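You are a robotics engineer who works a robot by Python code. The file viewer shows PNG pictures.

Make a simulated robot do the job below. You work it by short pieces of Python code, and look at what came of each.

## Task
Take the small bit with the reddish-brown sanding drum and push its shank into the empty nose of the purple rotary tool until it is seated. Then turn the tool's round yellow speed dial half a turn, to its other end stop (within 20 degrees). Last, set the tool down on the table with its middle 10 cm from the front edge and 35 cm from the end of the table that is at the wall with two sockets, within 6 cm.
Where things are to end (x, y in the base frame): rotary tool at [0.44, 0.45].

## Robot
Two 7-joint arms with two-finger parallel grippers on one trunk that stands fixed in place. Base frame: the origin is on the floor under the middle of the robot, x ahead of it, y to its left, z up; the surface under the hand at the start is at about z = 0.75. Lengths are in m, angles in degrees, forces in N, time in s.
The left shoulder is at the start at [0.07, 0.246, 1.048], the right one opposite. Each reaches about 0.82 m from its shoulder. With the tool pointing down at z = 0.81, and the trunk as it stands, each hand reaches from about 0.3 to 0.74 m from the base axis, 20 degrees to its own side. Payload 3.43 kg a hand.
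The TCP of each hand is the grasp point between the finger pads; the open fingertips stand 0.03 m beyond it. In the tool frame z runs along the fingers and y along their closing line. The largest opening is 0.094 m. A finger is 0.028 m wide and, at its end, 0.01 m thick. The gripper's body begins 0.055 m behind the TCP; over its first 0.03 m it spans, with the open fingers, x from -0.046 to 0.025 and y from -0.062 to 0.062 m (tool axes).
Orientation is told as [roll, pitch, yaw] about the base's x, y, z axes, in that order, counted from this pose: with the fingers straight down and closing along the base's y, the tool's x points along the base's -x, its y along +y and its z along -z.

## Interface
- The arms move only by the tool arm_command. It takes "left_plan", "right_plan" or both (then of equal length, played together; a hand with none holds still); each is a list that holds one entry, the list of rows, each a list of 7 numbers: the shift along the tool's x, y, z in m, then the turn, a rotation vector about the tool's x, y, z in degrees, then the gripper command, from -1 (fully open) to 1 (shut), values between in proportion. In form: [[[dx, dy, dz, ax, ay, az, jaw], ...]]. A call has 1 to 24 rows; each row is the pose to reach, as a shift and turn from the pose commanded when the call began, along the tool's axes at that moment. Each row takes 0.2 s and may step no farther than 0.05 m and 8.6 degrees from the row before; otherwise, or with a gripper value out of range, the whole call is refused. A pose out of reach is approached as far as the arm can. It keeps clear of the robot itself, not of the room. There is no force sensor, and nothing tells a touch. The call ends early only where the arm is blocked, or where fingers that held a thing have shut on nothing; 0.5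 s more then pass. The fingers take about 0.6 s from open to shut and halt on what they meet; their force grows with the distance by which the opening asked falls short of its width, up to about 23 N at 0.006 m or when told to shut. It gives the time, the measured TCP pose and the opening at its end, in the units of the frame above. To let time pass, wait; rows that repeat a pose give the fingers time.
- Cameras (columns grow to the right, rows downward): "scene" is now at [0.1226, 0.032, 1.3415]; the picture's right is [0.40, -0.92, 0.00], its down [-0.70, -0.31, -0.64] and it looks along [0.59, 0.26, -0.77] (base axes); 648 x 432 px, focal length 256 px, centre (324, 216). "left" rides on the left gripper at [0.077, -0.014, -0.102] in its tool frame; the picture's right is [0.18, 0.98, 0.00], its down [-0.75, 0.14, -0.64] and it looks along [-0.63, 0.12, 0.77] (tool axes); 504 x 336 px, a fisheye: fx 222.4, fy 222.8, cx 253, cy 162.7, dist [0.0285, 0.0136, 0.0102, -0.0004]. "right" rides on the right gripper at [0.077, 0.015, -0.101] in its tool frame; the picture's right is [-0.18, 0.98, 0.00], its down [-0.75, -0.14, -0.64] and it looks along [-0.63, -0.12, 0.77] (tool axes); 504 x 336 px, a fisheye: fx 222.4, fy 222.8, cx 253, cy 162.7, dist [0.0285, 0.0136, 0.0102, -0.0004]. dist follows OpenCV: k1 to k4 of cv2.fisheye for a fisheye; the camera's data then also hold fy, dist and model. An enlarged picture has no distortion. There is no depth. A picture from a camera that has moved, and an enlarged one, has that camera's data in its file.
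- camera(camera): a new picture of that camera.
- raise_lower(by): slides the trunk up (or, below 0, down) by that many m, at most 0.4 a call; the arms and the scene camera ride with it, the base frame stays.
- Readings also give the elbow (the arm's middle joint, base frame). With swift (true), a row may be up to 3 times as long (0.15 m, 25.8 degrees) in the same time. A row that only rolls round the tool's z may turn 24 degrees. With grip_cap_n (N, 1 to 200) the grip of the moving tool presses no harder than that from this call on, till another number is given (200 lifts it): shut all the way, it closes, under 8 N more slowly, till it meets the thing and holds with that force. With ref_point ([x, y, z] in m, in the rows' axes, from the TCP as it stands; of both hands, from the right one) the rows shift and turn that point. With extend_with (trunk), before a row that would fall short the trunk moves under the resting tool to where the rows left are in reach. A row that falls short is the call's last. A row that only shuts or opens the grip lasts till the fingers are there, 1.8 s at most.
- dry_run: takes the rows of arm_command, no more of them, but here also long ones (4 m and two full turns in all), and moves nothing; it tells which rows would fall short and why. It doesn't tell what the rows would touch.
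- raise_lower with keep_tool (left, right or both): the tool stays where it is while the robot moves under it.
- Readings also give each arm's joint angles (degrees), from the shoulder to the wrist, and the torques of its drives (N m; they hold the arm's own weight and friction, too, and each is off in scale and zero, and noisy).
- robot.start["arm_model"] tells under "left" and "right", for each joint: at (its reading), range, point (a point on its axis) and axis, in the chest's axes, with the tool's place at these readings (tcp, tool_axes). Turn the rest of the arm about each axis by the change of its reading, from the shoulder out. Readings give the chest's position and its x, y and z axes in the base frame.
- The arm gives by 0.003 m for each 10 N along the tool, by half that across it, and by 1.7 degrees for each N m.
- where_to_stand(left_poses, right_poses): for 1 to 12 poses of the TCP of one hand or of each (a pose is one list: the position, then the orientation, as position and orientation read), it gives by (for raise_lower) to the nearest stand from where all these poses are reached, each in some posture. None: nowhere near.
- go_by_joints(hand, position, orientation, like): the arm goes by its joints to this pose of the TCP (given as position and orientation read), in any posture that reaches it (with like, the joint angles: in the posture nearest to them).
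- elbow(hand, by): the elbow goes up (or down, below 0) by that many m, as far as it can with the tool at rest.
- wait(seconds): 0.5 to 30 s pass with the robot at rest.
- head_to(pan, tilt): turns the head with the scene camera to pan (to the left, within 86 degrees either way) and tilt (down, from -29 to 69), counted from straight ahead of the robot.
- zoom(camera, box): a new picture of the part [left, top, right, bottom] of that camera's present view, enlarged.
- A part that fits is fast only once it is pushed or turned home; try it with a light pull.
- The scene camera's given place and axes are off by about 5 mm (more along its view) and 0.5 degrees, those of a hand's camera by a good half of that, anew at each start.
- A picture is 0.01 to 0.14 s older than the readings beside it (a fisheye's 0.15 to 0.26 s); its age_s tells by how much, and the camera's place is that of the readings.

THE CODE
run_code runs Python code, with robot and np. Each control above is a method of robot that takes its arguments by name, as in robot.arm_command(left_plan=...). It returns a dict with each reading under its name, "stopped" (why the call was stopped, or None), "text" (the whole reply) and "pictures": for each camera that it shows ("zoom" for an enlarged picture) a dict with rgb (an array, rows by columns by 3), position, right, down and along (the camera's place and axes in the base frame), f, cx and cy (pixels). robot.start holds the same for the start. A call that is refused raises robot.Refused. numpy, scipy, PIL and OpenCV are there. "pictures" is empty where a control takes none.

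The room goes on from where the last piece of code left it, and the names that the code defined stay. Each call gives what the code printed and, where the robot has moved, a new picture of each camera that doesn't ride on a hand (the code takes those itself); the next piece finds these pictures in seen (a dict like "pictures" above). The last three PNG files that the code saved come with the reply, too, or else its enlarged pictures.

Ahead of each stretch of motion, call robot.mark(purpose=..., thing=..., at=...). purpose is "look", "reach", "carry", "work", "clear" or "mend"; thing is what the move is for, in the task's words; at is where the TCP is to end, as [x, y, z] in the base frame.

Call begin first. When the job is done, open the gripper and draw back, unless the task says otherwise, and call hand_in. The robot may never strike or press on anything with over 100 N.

Request:
begin()

```text
The code runs in /workdir/runs/start0.
clock: 0.0
left_position: [0.3401, 0.4875, 1.0229]
left_orientation: [0.0, 0.0, 0.0]
left_opening: 0.0939
left_joint angles: [166.4, -7.8, -50.3, 112.5, 38.8, -77.4, -34.3]
left_joint torques: [7.92, -4.13, -2.52, -7.37, 0.03, 0.02, -0.02]
left_elbow: [0.1579, 0.2258, 1.3254]
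right_position: [0.4879, 0.01, 1.0375]
right_orientation: [0.1, 0.0, 0.0]
right_opening: 0.0942
right_joint angles: [127.2, 10.7, 71.8, 78.1, 93.1, 108.0, -153.4]
right_joint torques: [17.12, 1.8, 6.9, -5.07, -0.06, 0.04, -0.03]
right_elbow: [0.308, -0.2721, 1.2164]
trunk travel left (down, up): [-0.628, 0.212]
chest position: [-0.0005, 0.0012, 1.0476]
chest axes: [[1.0, 0.0, -0.0001], [0.0, 1.0, -0.0001], [0.0001, 0.0001, 1.0]]
head pan, tilt: [23.7, 50.2]
at 0 s; pictures: scene
```

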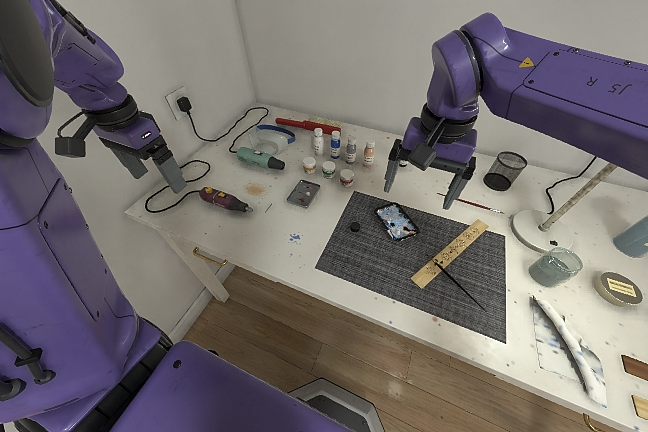

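```python
import numpy as np, cv2
from PIL import Image
print(robot.start.keys())
print(robot.start['text'])
print(robot.start['arm_model'])
p=robot.start['pictures']['scene']
print({k:v for k,v in p.items() if k!='rgb'})
z1=robot.zoom(camera='scene',box=[170,130,350,250])
print(z1['text'])
print({k:(v if k!='rgb' else v.shape) for k,v in z1['pictures']['zoom'].items()})
z2=robot.zoom(camera='scene',box=[190,165,298,237])
z3=robot.zoom(camera='scene',box=[250,165,340,225])
```

```text
dict_keys(['stopped', 'text', 'clock', 'left_position', 'left_orientation', 'left_opening', 'left_joint angles', 'left_joint torques', 'left_elbow', 'right_position', 'right_orientation', 'right_opening', 'right_joint angles', 'right_joint torques', 'right_elbow', 'trunk travel left (down, up)', 'chest position', 'chest axes', 'head pan, tilt', 'pictures', 'arm_model'])
clock: 0.0
left_position: [0.3401, 0.4875, 1.0229]
left_orientation: [0.0, 0.0, 0.0]
left_opening: 0.0939
left_joint angles: [166.4, -7.8, -50.3, 112.5, 38.8, -77.4, -34.3]
left_joint torques: [7.92, -4.13, -2.52, -7.37, 0.03, 0.02, -0.02]
left_elbow: [0.1579, 0.2258, 1.3254]
right_position: [0.4879, 0.01, 1.0375]
right_orientation: [0.1, 0.0, 0.0]
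right_opening: 0.0942
right_joint angles: [127.2, 10.7, 71.8, 78.1, 93.1, 108.0, -153.4]
right_joint torques: [17.12, 1.8, 6.9, -5.07, -0.06, 0.04, -0.03]
right_elbow: [0.308, -0.2721, 1.2164]
trunk travel left (down, up): [-0.628, 0.212]
chest position: [-0.0005, 0.0012, 1.0476]
chest axes: [[1.0, 0.0, -0.0001], [0.0, 1.0, -0.0001], [0.0001, 0.0001, 1.0]]
head pan, tilt: [23.7, 50.2]
{'left': {'at': [166.39, -7.75, -50.31, 112.47, 38.75, -77.38, -34.35], 'range': [[-66.0, 170.0], [-23.0, 147.0], [-147.0, 147.0], [2.0, 144.0], [-164.0, 164.0], [-164.0, 164.0], [-172.0, 172.0]], 'point': [[0.0699, 0.1769, 0.0001], [0.0699, 0.2462, 0.0001], [0.0901, 0.2344, 0.0838], [0.1565, 0.2297, 0.2775], [0.2245, 0.3155, 0.2591], [0.3398, 0.4875, 0.165], [0.3398, 0.4875, 0.11]], 'axis': [[0.0, -1.0, -0.0001], [-0.972, 0.0, 0.2352], [-0.233, 0.135, -0.9631], [-0.7276, 0.6328, 0.2648], [-0.5072, -0.7562, 0.4135], [0.4881, -0.7152, 0.5002], [-0.0006, -0.0003, 1.0]], 'slides': [False, False, False, False, False, False, False], 'tcp': [0.3399, 0.4876, -0.025], 'tool_axes': [[-1.0, 0.0003, -0.0006], [0.0003, 1.0, 0.0003], [0.0006, 0.0003, -1.0]]}, 'right': {'at': [127.15, 10.65, 71.83, 78.15, 93.09, 107.98, -153.37], 'range': [[-66.0, 170.0], [-23.0, 147.0], [-147.0, 147.0], [2.0, 144.0], [-164.0, 164.0], [-164.0, 164.0], [-172.0, 172.0]], 'point': [[0.0699, -0.1772, 0.0001], [0.0699, -0.2464, 0.0], [0.1379, -0.2625, 0.0516], [0.3064, -0.2723, 0.1677], [0.3787, -0.1896, 0.1839], [0.4884, 0.0096, 0.18], [0.4884, 0.0097, 0.125]], 'axis': [[0.0, -1.0, -0.0001], [0.604, 0.0001, -0.797], [0.7832, -0.1849, 0.5936], [-0.5279, 0.3064, 0.7921], [0.4822, 0.8759, -0.0174], [-0.3879, 0.7747, -0.4994], [0.0005, 0.0013, -1.0]], 'slides': [False, False, False, False, False, False, False], 'tcp': [0.4885, 0.0099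, -0.01], 'tool_axes': [[-1.0, 0.0, -0.0005], [0.0, 1.0, 0.0013], [0.0005, 0.0013, -1.0]]}}
{'position': array([0.1226, 0.032 , 1.3415]), 'right': array([ 4.023e-01, -9.155e-01,  1.000e-04]), 'down': array([-0.7036, -0.3092, -0.6397]), 'along': array([ 0.5857,  0.2573, -0.7686]), 'f': 256.5, 'cx': 324.0, 'cy': 216.0, 'age_s': 0.031}
3.60 times; it has an f, cx and cy of its own
{'position': array([0.1226, 0.032 , 1.3415]), 'right': array([ 4.023e-01, -9.155e-01,  1.000e-04]), 'down': array([-0.7036, -0.3092, -0.6397]), 'along': array([ 0.5857,  0.2573, -0.7686]), 'f': 923.5, 'cx': 554.4, 'cy': 309.6, 'age_s': 0.031, 'rgb': (432, 648, 3)}
at 0 s; pictures: 002_zoom.png, 003_zoom.png, 004_zoom.png
```

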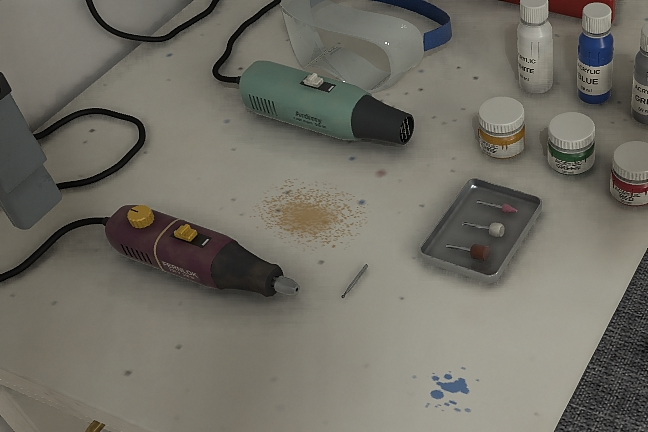

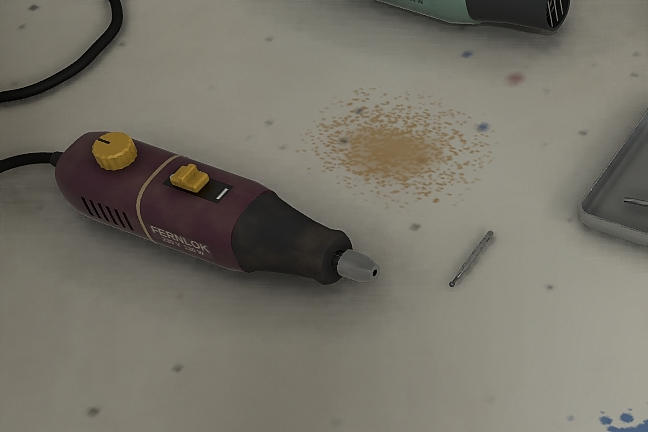

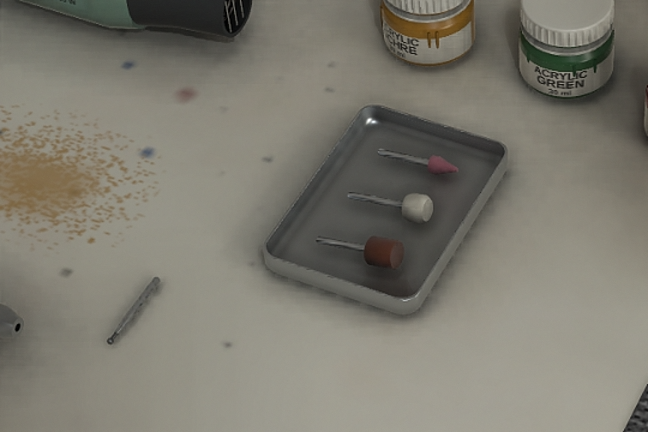

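```python
from scipy.spatial.transform import Rotation as Rot
np.set_printoptions(precision=4,suppress=True)
def ray(p,u,v):
    if 'dist' in p and p.get('dist') is not None:
        K=np.array([[p['f'],0,p['cx']],[0,p.get('fy',p['f']),p['cy']],[0,0,1.]])
        xy=cv2.fisheye.undistortPoints(np.array([[[u,v]]],float),K,np.array(p['dist'],float))[0,0]
    else:
        xy=[(u-p['cx'])/p['f'],(v-p['cy'])/p['f']]
    d=np.array(p['right'])*xy[0]+np.array(p['down'])*xy[1]+np.array(p['along'])
    return np.array(p['position'],float),d/np.linalg.norm(d)
def onz(p,u,v,z):
    o,d=ray(p,u,v); return o+d*(z-o[2])/d[2]
def proj(p,X):
    d=np.array(X,float)-p['position']
    c=np.array([d@p['right'],d@p['down'],d@p['along']])
    if 'dist' in p and p.get('dist') is not None:
        K=np.array([[p['f'],0,p['cx']],[0,p.get('fy',p['f']),p['cy']],[0,0,1.]])
        return cv2.fisheye.projectPoints(c.reshape(1,1,3),np.zeros(3),np.zeros(3),K,np.array(p['dist'],float))[0][0,0]
    return np.array([p['cx']+p['f']*c[0]/c[2],p['cy']+p['f']*c[1]/c[2]])
def tri(rays):
    A=np.zeros((3,3));b=np.zeros(3)
    for o,d in rays:
        M=np.eye(3)-np.outer(d,d);A+=M;b+=M@o
    X=np.linalg.solve(A,b)
    return X,[np.linalg.norm(np.cross(X-o,d)) for o,d in rays]
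def save(p,name,s=1):
    im=p['rgb'] if isinstance(p,dict) else p
    if s!=1: im=cv2.resize(im,None,fx=s,fy=s,interpolation=cv2.INTER_CUBIC)
    Image.fromarray(im).save(name)
def meta(p): return {k:(v if k!='rgb' else v.shape) for k,v in p.items()}
S0=robot.start['pictures']['scene'];Z1=z1['pictures']['zoom'];Z2=z2['pictures']['zoom'];Z3=z3['pictures']['zoom']
L0=robot.camera(camera='left')['pictures']['left'];R0=robot.camera(camera='right')['pictures']['right']
print(meta(L0),meta(R0))
save(L0,'L0.png',2);save(R0,'R0.png',2)
print('nose',onz(Z2,375,272,.775),'tail',onz(Z2,58,158,.775),'dial',onz(Z2,113,144,.805))
print('drum',onz(Z3,383,252,.76),'shank',onz(Z3,318,240,.755))
for uv in [(124,211),(257,101),(640,445),(400,333)]: print(uv,onz(S0,*uv,.75))
```

```text
{'position': array([0.2631, 0.4732, 1.1238]), 'right': array([-0.184 ,  0.983 ,  0.0014]), 'down': array([0.7531, 0.1401, 0.6429]), 'along': array([ 0.6316,  0.1193, -0.766 ]), 'f': 222.4, 'cx': 253.0, 'cy': 162.7, 'fy': 222.8, 'dist': array([ 0.0285,  0.0136,  0.0102, -0.0004]), 'model': 'fisheye', 'age_s': 0.238, 'rgb': (336, 504, 3)} {'position': array([0.4114, 0.0237, 1.1407]), 'right': array([0.185 , 0.9827, 0.0011]), 'down': array([ 0.7535, -0.1426,  0.6417]), 'along': array([ 0.6308, -0.1179, -0.7669]), 'f': 222.4, 'cx': 253.0, 'cy': 162.7, 'fy': 222.8, 'dist': array([ 0.0285,  0.0136,  0.0102, -0.0004]), 'model': 'fisheye', 'age_s': 0.226, 'rgb': (336, 504, 3)}
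nose [0.4898 0.4219 0.775 ] tail [0.4898 0.6174 0.775 ] dial [0.4891 0.5681 0.805 ]
drum [0.599 0.312 0.76 ] shank [0.5981 0.3437 0.755 ]
(124, 211) [0.3461 0.7963 0.75  ]
(257, 101) [1.0999 0.8116 0.75  ]
(640, 445) [ 0.3227 -0.4743  0.75  ]
(400, 333) [ 0.3368 -0.0545  0.75  ]
at 0 s; pictures: L0.png, R0.png
```

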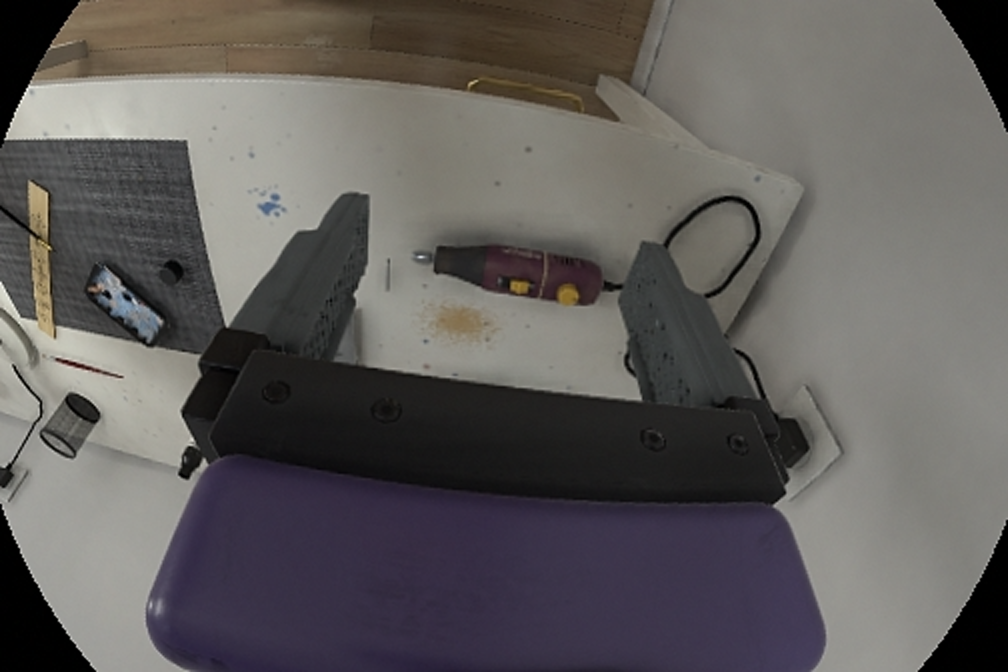

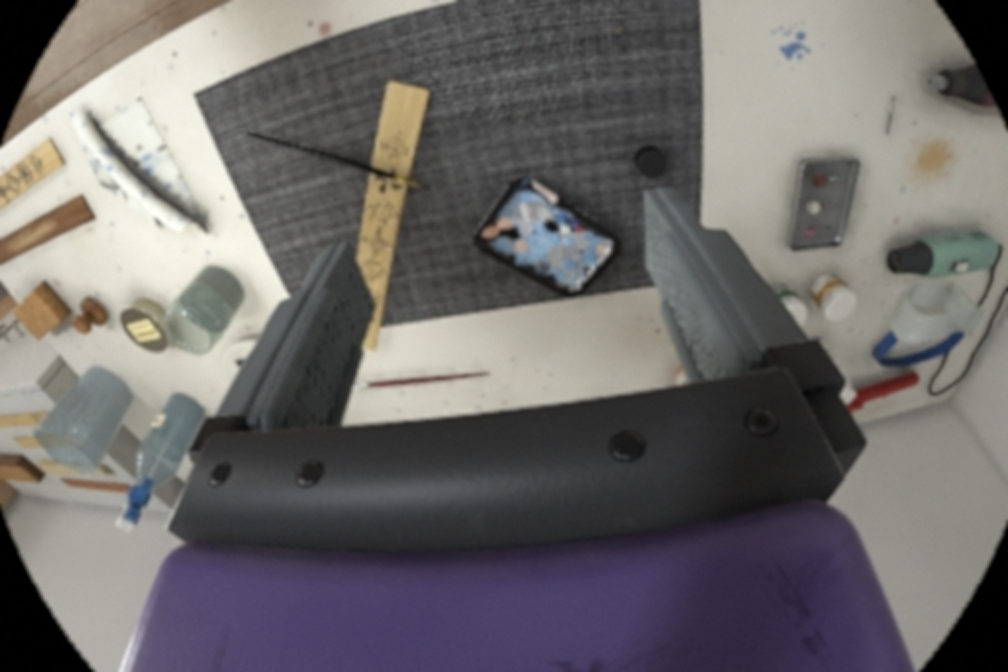

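```python
def zoom(cam,cu,cv_,w):
    W,H=(648,432) if cam=='scene' else (504,336)
    h=w*2/3
    l=min(max(cu-w/2,0),W-w);t=min(max(cv_-h/2,0),H-h)
    return robot.zoom(camera=cam,box=[int(round(l)),int(round(t)),int(round(l+w)),int(round(t+h))])['pictures']['zoom']
LZ1=zoom('left',255,137,120)
LZ2=zoom('left',275,143,60)
Z4=zoom('scene',180,165,150)
print(meta(LZ1),meta(LZ2))
save(LZ1,'a.png',2);save(LZ2,'b.png',2);save(Z4,'c.png',1.5)
```

```text
{'position': array([0.2631, 0.4732, 1.1238]), 'right': array([-0.184 ,  0.983 ,  0.0014]), 'down': array([0.7531, 0.1401, 0.6429]), 'along': array([ 0.6316,  0.1193, -0.766 ]), 'f': 888.4, 'cx': 242.8, 'cy': 360.7, 'age_s': 0.238, 'rgb': (504, 504, 3)} {'position': array([0.2631, 0.4732, 1.1238]), 'right': array([-0.184 ,  0.983 ,  0.0014]), 'down': array([0.7531, 0.1401, 0.6429]), 'along': array([ 0.6316,  0.1193, -0.766 ]), 'f': 1824.3, 'cx': 65.7, 'cy': 417.5, 'age_s': 0.238, 'rgb': (504, 504, 3)}
at 0 s; pictures: a.png, b.png, c.png
```

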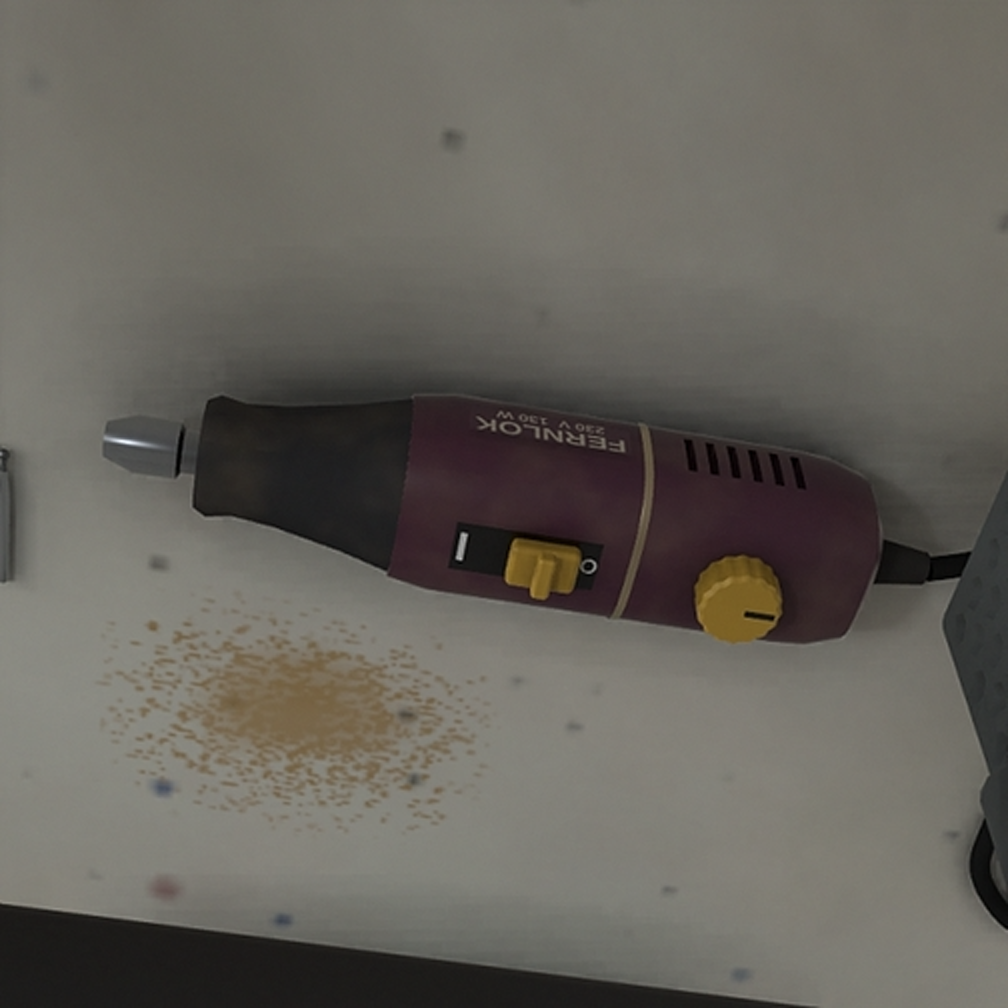

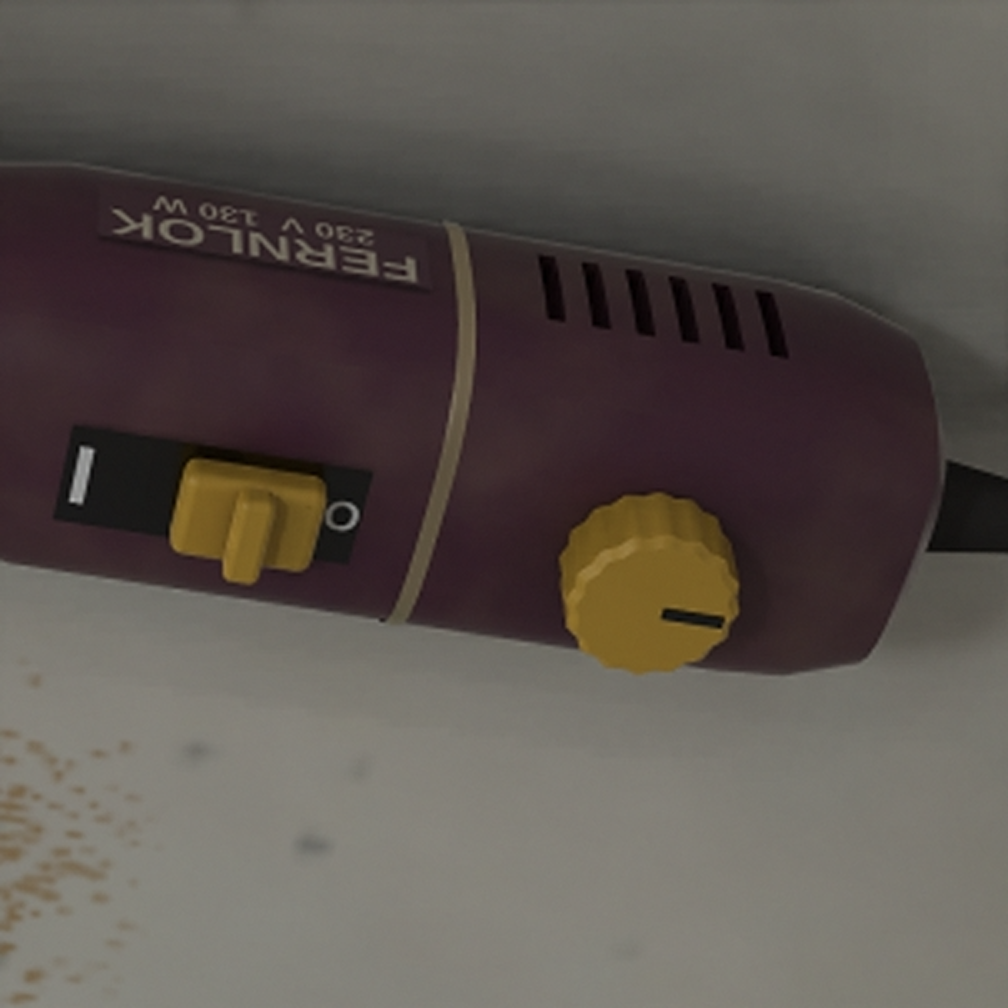

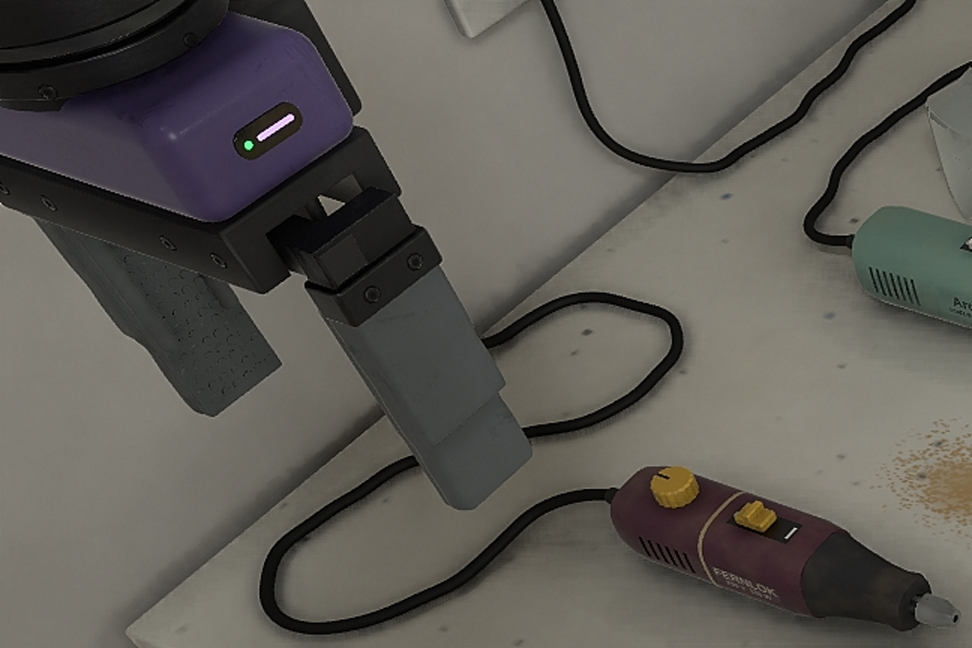

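```python
Z5=zoom('scene',435,150,200)
Z6=zoom('scene',120,140,180)
Z7=zoom('scene',303,193,54)
save(Z5,'a.png',1.5);save(Z6,'b.png',1.5);save(Z7,'c.png',1.5)
```

```text
at 0 s; pictures: a.png, b.png, c.png
```

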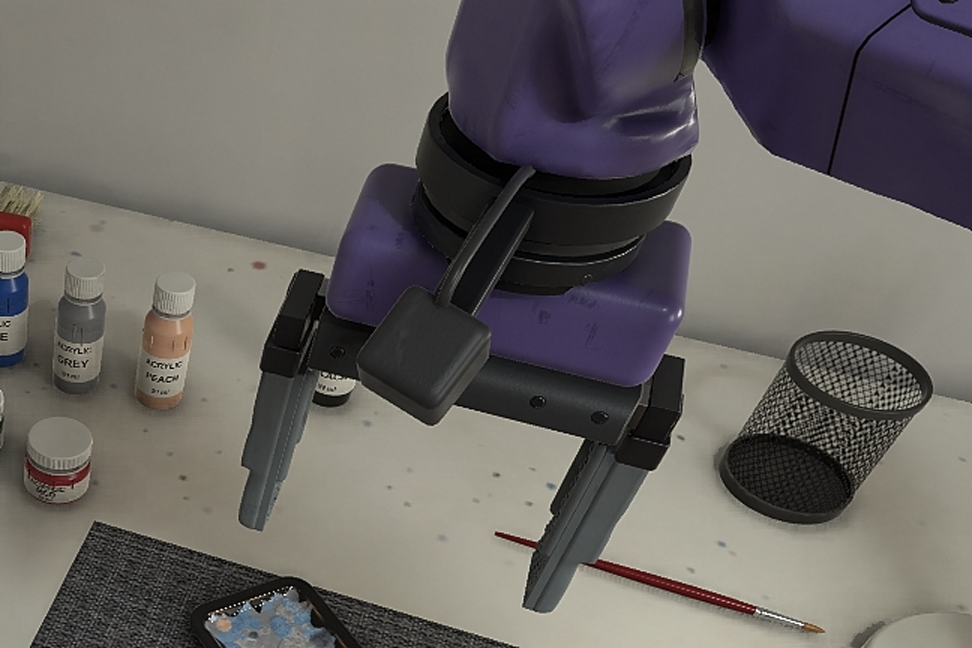

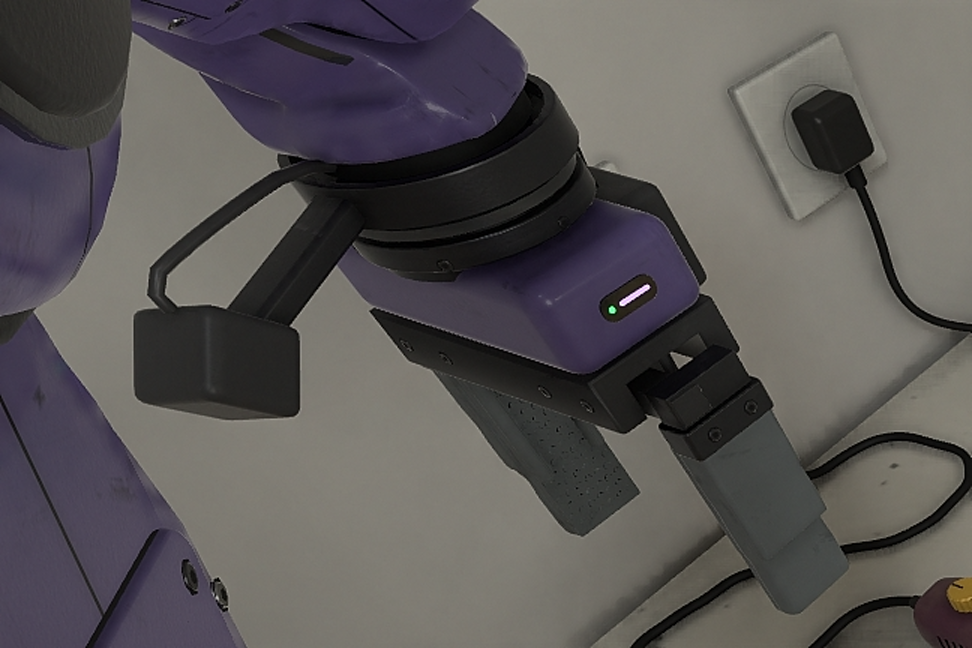

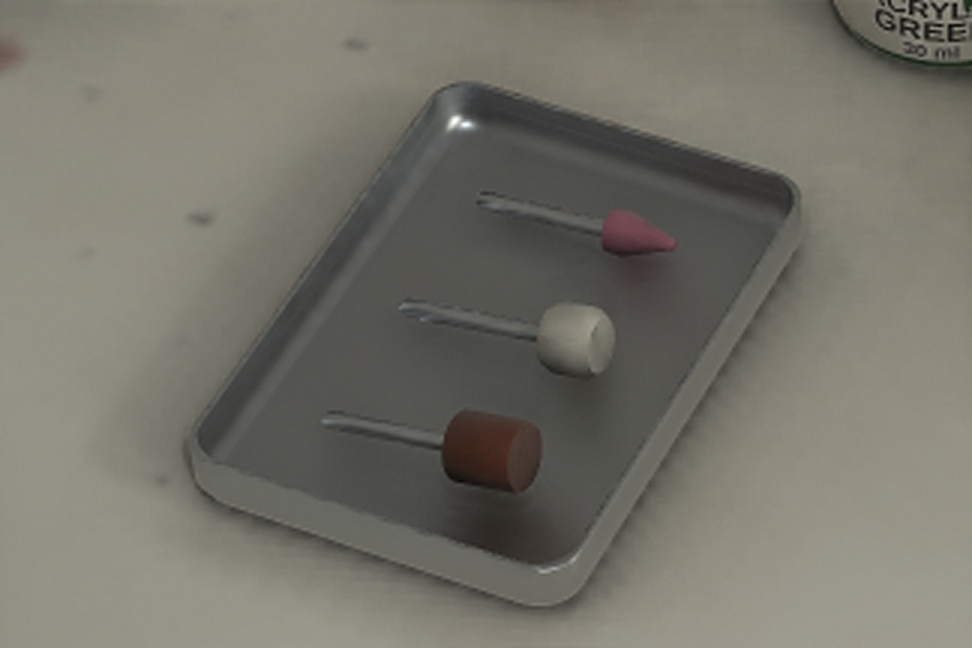

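```python
RZ1=zoom('right',412,98,60)
RZ2=zoom('right',462,60,80)
save(RZ1,'a.png',2);save(RZ2,'b.png',2)
Z8=zoom('scene',226,200,72); save(Z8,'c.png',2)
for n,a,b in [('dial',(113,143),(737,610)),('nose',(375,272),(104,441)),('sa',(415,227),(158,563)),('blue',(482,127),(162,788)),('red',(515,78),(165,888)),('sb',(178,369),(453,139)),('cord',(52,158),(928,567))]:
    print(n,tri([ray(Z2,*a),ray(LZ1,b[0]/2,b[1]/2)]))
```

```text
dial (array([0.4919, 0.5746, 0.7976]), [np.float64(0.0023608845824358016), np.float64(0.0023608845824356697)])
nose (array([0.4922, 0.4263, 0.7676]), [np.float64(0.0020372663768853877), np.float64(0.002037266376885238)])
sa (array([0.5403, 0.439 , 0.7464]), [np.float64(0.0024283158128242674), np.float64(0.0024283158128239925)])
blue (array([0.6187, 0.4456, 0.747 ]), [np.float64(0.002647131839116844), np.float64(0.0026471318391168615)])
red (array([0.6608, 0.4494, 0.7465]), [np.float64(0.003224871103513309), np.float64(0.003224871103513539)])
sb (array([0.4155, 0.4944, 0.7454]), [np.float64(0.0018865326713618214), np.float64(0.0018865326713617602)])
cord (array([0.4902, 0.6257, 0.7688]), [np.float64(0.0019391691070730042), np.float64(0.001939169107072965)])
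at 0 s; pictures: a.png, b.png, c.png
```

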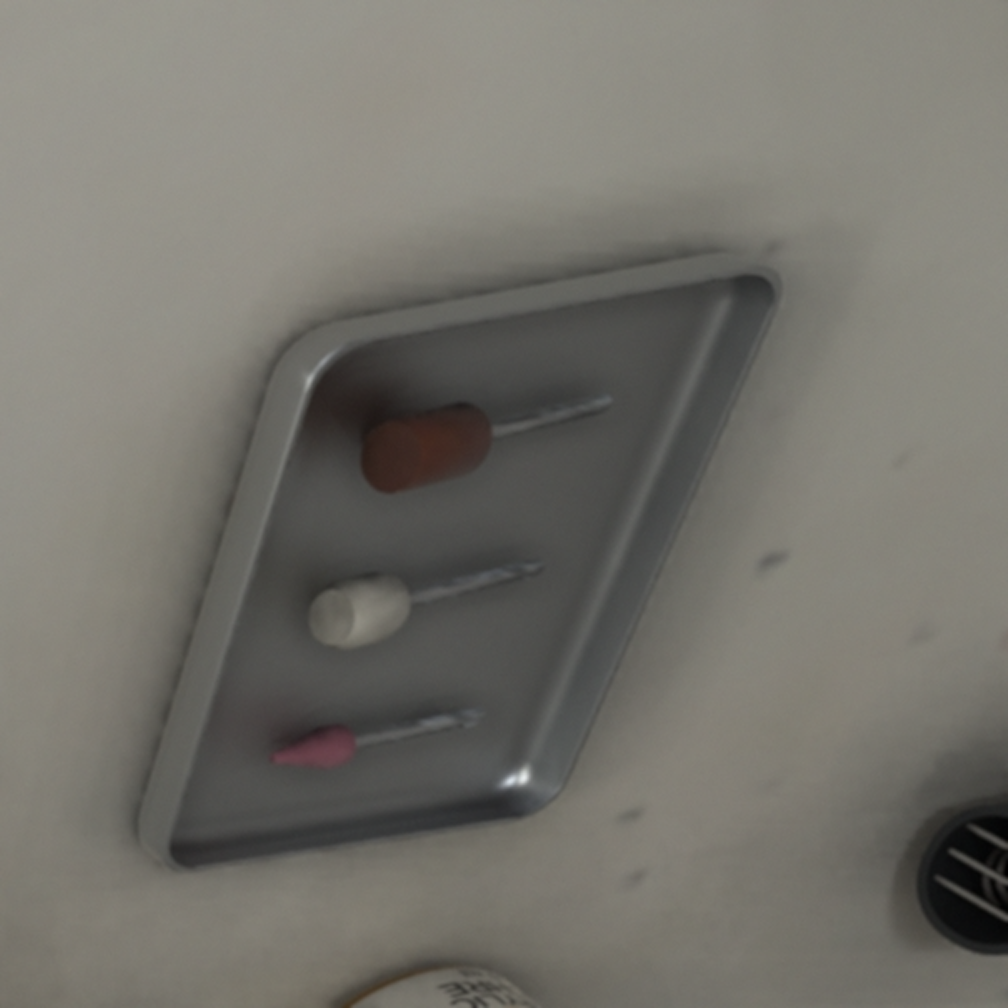

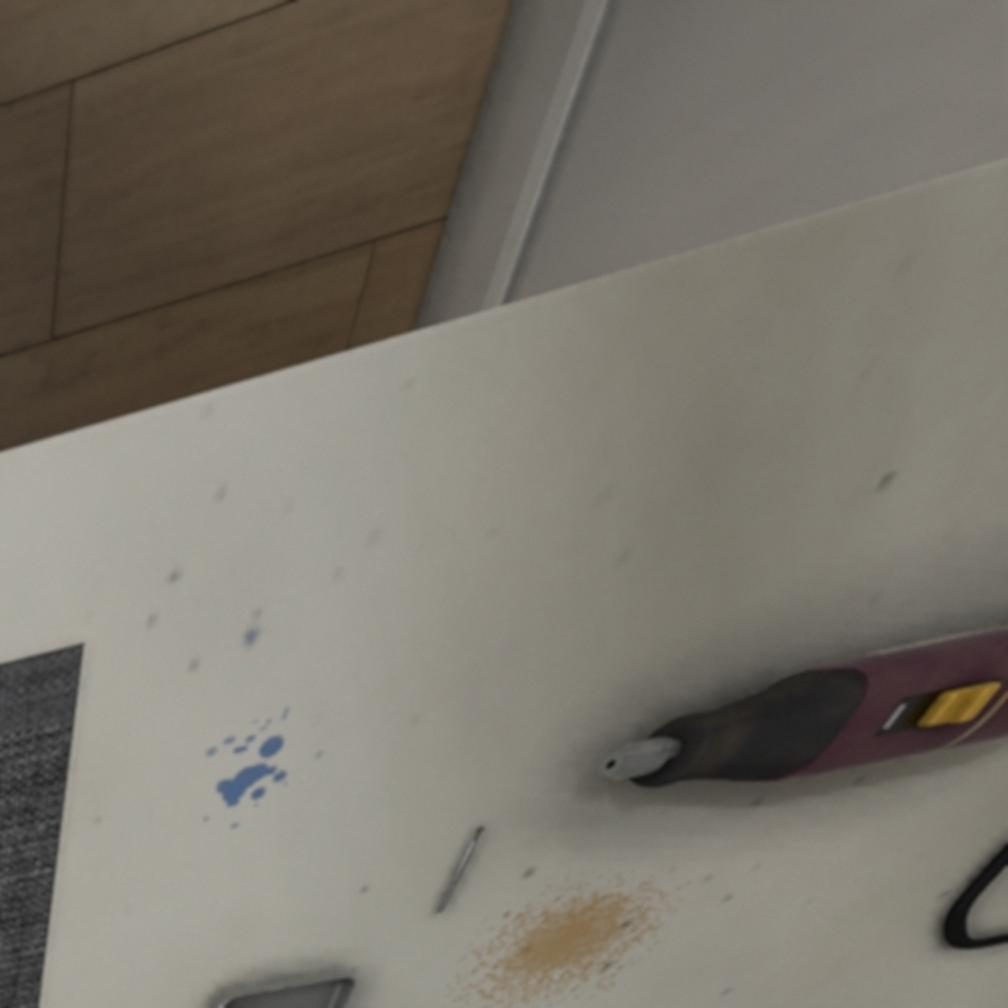

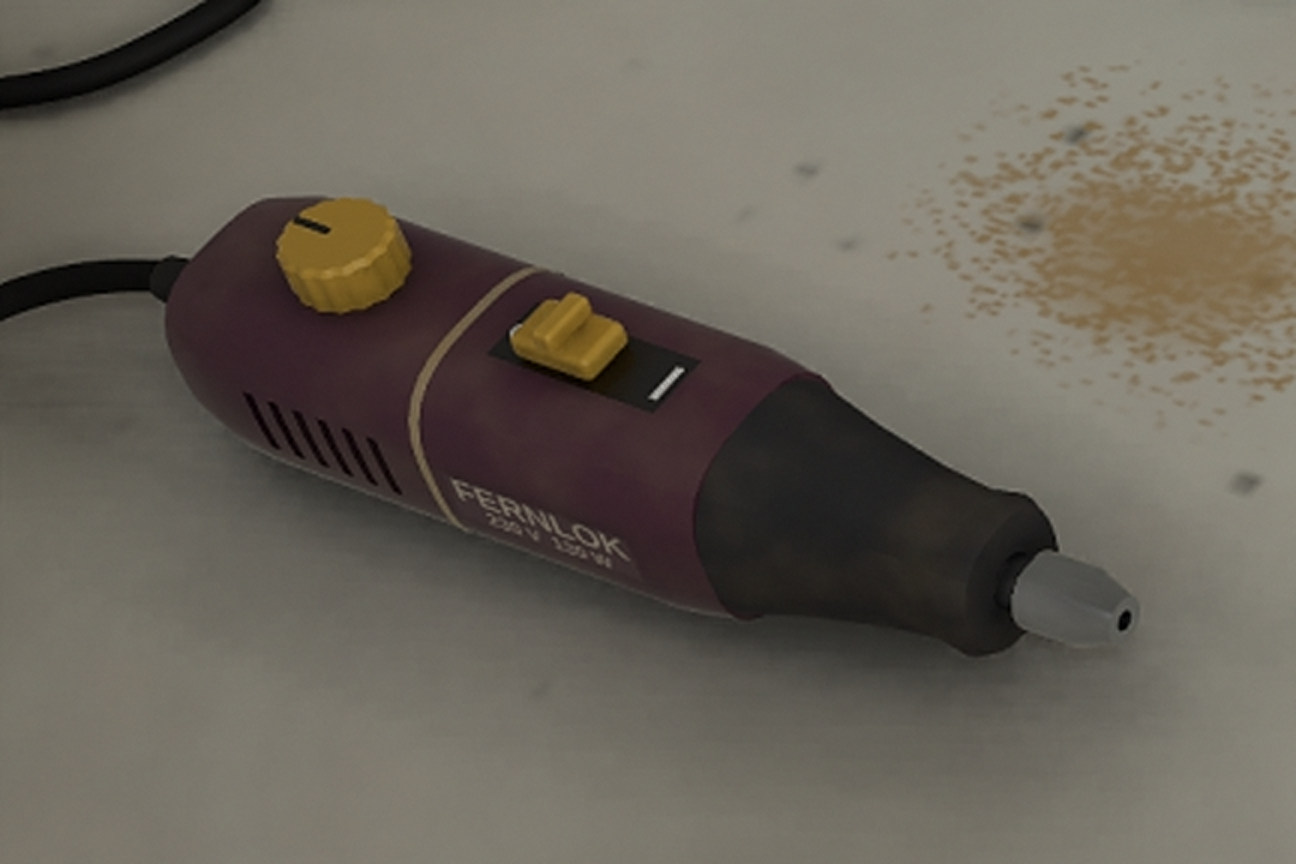

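```python
from scipy.optimize import least_squares
print(meta(RZ1),meta(RZ2))
CAL={c:np.zeros(6) for c in ('scene','left','right')}
def cor(p,cam,cal=None):
    e=(cal or CAL)[cam]
    Rm=np.stack([p['right'],p['down'],p['along']],1)
    U,_,Vt=np.linalg.svd(Rm);Rm=U@Vt
    q=dict(p);q['position']=np.array(p['position'])+Rm@e[:3]
    Rn=Rm@Rot.from_rotvec(e[3:]).as_matrix()
    q['right'],q['down'],q['along']=Rn[:,0],Rn[:,1],Rn[:,2]
    return q
OBS=[]
def ob(name,cam,p,u,v,s=1,sig=1.0): OBS.append((name,cam,p,u/s,v/s,sig))
ob('dial','scene',Z8,338,238,2,2);ob('dial','left',LZ2,648,606,2,2)
ob('nose','scene',Z8,1124,619,2);ob('nose','left',LZ1,104,441,2);ob('nose','right',RZ2,611,765,2)
ob('t_a','scene',Z8,1245,483,2);ob('t_a','left',LZ1,158,563,2);ob('t_a','right',RZ2,529,873,2)
ob('t_blue','scene',Z2,482,127);ob('t_blue','left',LZ1,162,788,2)
ob('t_red','scene',Z2,515,78);ob('t_red','left',LZ1,165,888,2)
ob('t_b','scene',Z2,178,369);ob('t_b','left',LZ1,453,139,2);ob('t_b','right',RZ2,886,481,2)
ob('t_c','scene',Z8,806,171,2);ob('t_c','left',LZ1,574,726,2);ob('t_c','right',RZ2,728,898,2)
ob('t_d','scene',Z7,201,217,1.5);ob('t_d','right',RZ1,771,561,2)
ob('t_e','scene',Z7,355,44,1.5);ob('t_e','right',RZ1,630,815,2)
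ob('drumface','scene',Z7,524,456,1.5);ob('drumface','right',RZ1,389,457,2,2)
ob('shanktip','scene',Z7,324,420,1.5,2);ob('shanktip','right',RZ1,610,401,2,2)
ob('whiteface','scene',Z7,598,345,1.5,2);ob('whiteface','right',RZ1,333,619,2,2)
ob('pinktip','scene',Z7,675,244,1.5);ob('pinktip','right',RZ1,273,757,2)
ob('Imark','scene',Z8,667,384,2);ob('Imark','left',LZ2,82,475,2);ob('Imark','right',RZ2,896,717,2)
ob('cord','scene',Z8,155,277,2,3);ob('cord','left',LZ1,928,567,2,2)
def BA(zprior=(0.75,0.005),verbose=True):
    global CAL,PTS
    names=sorted(set(o[0] for o in OBS))
    X0=[tri([ray(cor(o[2],o[1]),o[3],o[4]) for o in OBS if o[0]==n])[0] for n in names]
    def res(x):
        cal={'scene':x[0:6],'left':x[6:12],'right':x[12:18]};zt=x[18];P=dict(zip(names,x[19:].reshape(-1,3)))
        r=[]
        for n,c,p,u,v,s in OBS:
            sg=np.hypot(s,p['f']*0.0006)
            r+=list((proj(cor(p,c,cal),P[n])-[u,v])/sg)
        r+=list(x[0:3]/[.003,.003,.005])+list(x[3:6]/np.radians(.35))
        for k in (6,12): r+=list(x[k:k+3]/[.0017,.0017,.003])+list(x[k+3:k+6]/np.radians(.2))
        r.append((zt-zprior[0])/zprior[1])
        r+=[(P[n][2]-zt)/1e-4 for n in names if n.startswith('t_')]
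        return np.array(r)
    x0=np.r_[CAL['scene'],CAL['left'],CAL['right'],.75,np.ravel(X0)]
    s=least_squares(res,x0,x_scale=1e-3)
    x=s.x;CAL={'scene':x[0:6],'left':x[6:12],'right':x[12:18]};PTS=dict(zip(names,x[19:].reshape(-1,3)))
    sd=np.sqrt(np.diag(np.linalg.inv(s.jac.T@s.jac)))
    if verbose:
        print('cost',s.cost,'table z',x[18],sd[18])
        for c in CAL: print(c,CAL[c][:3]*1e3,np.degrees(CAL[c][3:]))
        for i,n in enumerate(names): print(n,PTS[n],sd[19+3*i:22+3*i])
        r=s.fun[:2*len(OBS)].reshape(-1,2)
        print('big',[(o[0],o[1],np.round(q,1)) for o,q in zip(OBS,r) if np.abs(q).max()>2])
BA()
```

```text
{'position': array([0.4114, 0.0237, 1.1407]), 'right': array([0.185 , 0.9827, 0.0011]), 'down': array([ 0.7535, -0.1426,  0.6417]), 'along': array([ 0.6308, -0.1179, -0.7669]), 'f': 1028.2, 'cx': -673.5, 'cy': 631.5, 'age_s': 0.226, 'rgb': (504, 504, 3)} {'position': array([0.4114, 0.0237, 1.1407]), 'right': array([0.185 , 0.9827, 0.0011]), 'down': array([ 0.7535, -0.1426,  0.6417]), 'along': array([ 0.6308, -0.1179, -0.7669]), 'f': 293.8, 'cx': -126.2, 'cy': 629.8, 'age_s': 0.226, 'rgb': (504, 504, 3)}
cost 7.131433373126879 table z 0.7494976201325234 0.00290914921753172
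scene [-0.6043 -0.8179 -4.5714] [-0.2892 -0.0521  0.2739]
left [-0.4508  0.6412 -3.9064] [-0.1876  0.     -0.0651]
right [ 0.4509 -0.9426  5.2142] [-0.0467 -0.1515 -0.0922]
Imark [0.4889 0.5098 0.7923] [0.0022 0.0022 0.0027]
cord [0.4875 0.6248 0.7726] [0.0032 0.0036 0.0045]
dial [0.4891 0.574  0.8004] [0.0026 0.0026 0.0033]
drumface [0.5954 0.305  0.7609] [0.0028 0.0022 0.0035]
nose [0.4893 0.4257 0.771 ] [0.0021 0.0019 0.0027]
pinktip [0.6555 0.3045 0.7582] [0.0032 0.0023 0.0036]
shanktip [0.5943 0.3442 0.7551] [0.0028 0.0024 0.0035]
t_a [0.5378 0.4384 0.7495] [0.0024 0.002  0.0029]
t_b [0.4125 0.4938 0.7495] [0.002  0.0021 0.0029]
t_blue [0.6165 0.445  0.7495] [0.0028 0.0021 0.0029]
t_c [0.5721 0.5562 0.7495] [0.0026 0.0026 0.0029]
t_d [0.6352 0.3916 0.7495] [0.0028 0.0019 0.0029]
t_e [0.6886 0.3875 0.7495] [0.0031 0.002  0.0029]
t_red [0.658  0.4486 0.7495] [0.003  0.0022 0.0029]
whiteface [0.6264 0.3059 0.7592] [0.0032 0.0025 0.0038]
big []
at 0 s; pictures: none, as the robot has not moved
```

```python
z7=cor(Z7,'scene');r1=cor(RZ1,'right')
for z in (.758,.760,.762):
    print(z)
    print(' near wall',onz(z7,260/1.5,478/1.5,z),onz(z7,480/1.5,553/1.5,z),onz(r1,200,333/2,z),onz(r1,325,286/2,z))
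    print(' -y wall',onz(z7,610/1.5,515/1.5,z),onz(z7,770/1.5,260/1.5,z),onz(r1,290/2,440/2,z),onz(r1,185/2,780/2,z))
    print(' +y wall',onz(z7,225/1.5,385/1.5,z),onz(z7,400/1.5,140/1.5,z),onz(r1,755/2,360/2,z),onz(r1,590/2,740/2,z))
R0m=np.diag([-1.,1,-1])
def Rrpy(r,p,y): return Rot.from_euler('xyz',[r,p,y],degrees=True).as_matrix()@R0m
def rpy(R): return Rot.from_matrix(R@R0m.T).as_euler('xyz',degrees=True)
CMD={'left':[np.array(robot.start['left_position']),Rrpy(0,0,0),-1.],'right':[np.array(robot.start['right_position']),Rrpy(0,0,0),-1.]}
def jaw(w): return float(np.clip(1-w/0.047,-1,1))
def rows_of(hand,poses):
    p0,Rc,_=CMD[hand]
    return [[*map(float,Rc.T@(p-p0)),*map(float,np.degrees(Rot.from_matrix(Rc.T@R).as_rotvec())),float(j)] for p,R,j in poses]
def path(hand,p1,R1=None,j1=None,n=10,via=(),ease=True,jspan=(0,1),rspan=(0,1)):
    p0,Rc,j0=CMD[hand];R1=Rc if R1 is None else R1;j1=j0 if j1 is None else j1
    P=[p0]+[np.array(v,float) for v in via]+[np.array(p1,float)]
    rv=Rot.from_matrix(Rc.T@R1).as_rotvec();out=[]
    e=lambda t:(0.5*t+0.5*(3*t*t-2*t**3)) if ease else t
    for i in range(1,n+1):
        t=i/n;s=e(t);Q=list(P)
        while len(Q)>1: Q=[a*(1-s)+b*s for a,b in zip(Q[:-1],Q[1:])]
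        sr=e(np.clip((t-rspan[0])/(rspan[1]-rspan[0]),0,1));sj=np.clip((t-jspan[0])/(jspan[1]-jspan[0]),0,1)
        out.append((Q[0],Rc@Rot.from_rotvec(rv*sr).as_matrix(),j0+(j1-j0)*sj))
    return out
LAST=robot.start
def show(r,hands=('left',)):
    print('t',r['clock'],'stopped',r['stopped'])
    for h in hands: print(h,r[h+'_position'],r[h+'_orientation'],r[h+'_opening'],'q',r[h+'_joint angles'],'tau',r[h+'_joint torques'],'elbow',r[h+'_elbow'])
def run(left=None,right=None,dry=False,**kw):
    global LAST
    a={}
    if left: a['left_plan']=[rows_of('left',left)]
    if right: a['right_plan']=[rows_of('right',right)]
    if dry:
        r=robot.dry_run(**a);print(r['text']);return r
    r=robot.arm_command(**a,**kw);LAST=r
    if left: CMD['left']=list(left[-1])
    if right: CMD['right']=list(right[-1])
    show(r,[h for h,x in (('left',left),('right',right)) if x])
    if r['stopped']: print(r['text'])
    return r
pl=path('left',[0.595,0.310,0.825],Rrpy(0,0,-90),jaw(0.022),n=15,via=[[0.595,0.310,0.96]],rspan=(0,.93))
run(left=pl,dry=True)
```

```text
0.758
 near wall [0.5751 0.3461 0.758 ] [0.5746 0.3034 0.758 ] [0.574  0.3015 0.758 ] [0.5737 0.3409 0.758 ]
 -y wall [0.5913 0.2868 0.758 ] [0.6587 0.2871 0.758 ] [0.59   0.2885 0.758 ] [0.6578 0.2889 0.758 ]
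 +y wall [0.5923 0.3624 0.758 ] [0.6603 0.3627 0.758 ] [0.5903 0.3641 0.758 ] [0.6633 0.3649 0.758 ]
0.76
 near wall [0.5736 0.3451 0.76  ] [0.5731 0.3025 0.76  ] [0.5732 0.3    0.76  ] [0.5728 0.3392 0.76  ]
 -y wall [0.5897 0.2859 0.76  ] [0.6569 0.2862 0.76  ] [0.5891 0.2871 0.76  ] [0.6565 0.2875 0.76  ]
 +y wall [0.5907 0.3613 0.76  ] [0.6585 0.3616 0.76  ] [0.5894 0.3623 0.76  ] [0.662  0.3631 0.76  ]
0.762
 near wall [0.572 0.344 0.762] [0.5715 0.3015 0.762 ] [0.5723 0.2986 0.762 ] [0.572  0.3375 0.762 ]
 -y wall [0.5881 0.2851 0.762 ] [0.6551 0.2854 0.762 ] [0.5882 0.2857 0.762 ] [0.6552 0.2861 0.762 ]
 +y wall [0.5891 0.3601 0.762 ] [0.6566 0.3605 0.762 ] [0.5885 0.3605 0.762 ] [0.6606 0.3613 0.762 ]
every row is in reach
at 0 s; pictures: scene
```

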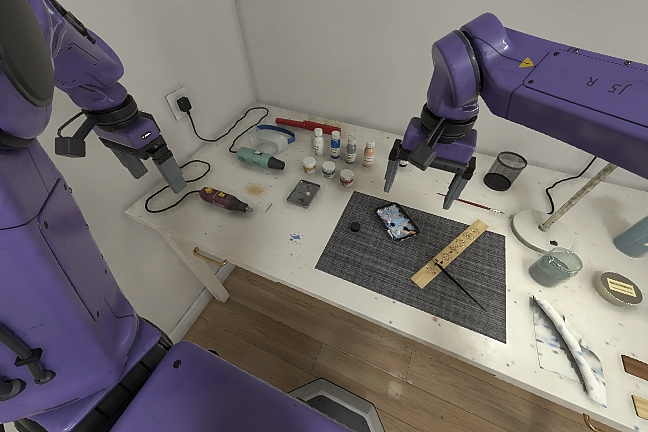

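```python
robot.mark(purpose='reach',thing='bit with the reddish-brown sanding drum',at=[0.595,0.310,0.785])
pl=path('left',[0.595,0.310,0.815],Rrpy(0,0,-90),jaw(0.021),n=15,via=[[0.595,0.310,0.96]],rspan=(0,.93),jspan=(0,.7))
r=run(left=pl)
L1=robot.camera(camera='left')['pictures']['left'];print(meta(L1))
def zat(cam,X,w):
    p=robot.camera(camera=cam)['pictures'][cam]
    u,v=proj(cor(p,cam),X)
    return zoom(cam,u,v,w)
LZ3=zat('left',[0.595,0.32,0.765],120)
SZ9=zat('scene',[0.595,0.315,0.775],60)
save(L1,'a.png',2);save(LZ3,'b.png',2);save(SZ9,'c.png',1.5)
```

```text
t 3.6 stopped None
left [0.5941, 0.3093, 0.816] [0.1, 0.1, -90.1] 0.0215 q [125.2, -2.9, -14.1, 75.9, 32.9, -60.1, -90.5] tau [17.05, -0.82, -2.37, -6.76, 0.0, 0.12, -0.02] elbow [0.3247, 0.2373, 1.1892]
{'position': array([0.5794, 0.3876, 0.9173]), 'right': array([0.983 , 0.1836, 0.0027]), 'down': array([ 0.1393, -0.7557,  0.6399]), 'along': array([ 0.1196, -0.6287, -0.7684]), 'f': 222.4, 'cx': 253.0, 'cy': 162.7, 'fy': 222.8, 'dist': array([ 0.0285,  0.0136,  0.0102, -0.0004]), 'model': 'fisheye', 'age_s': 0.229, 'rgb': (336, 504, 3)}
at 4 s; pictures: scene, a.png, b.png, c.png
```

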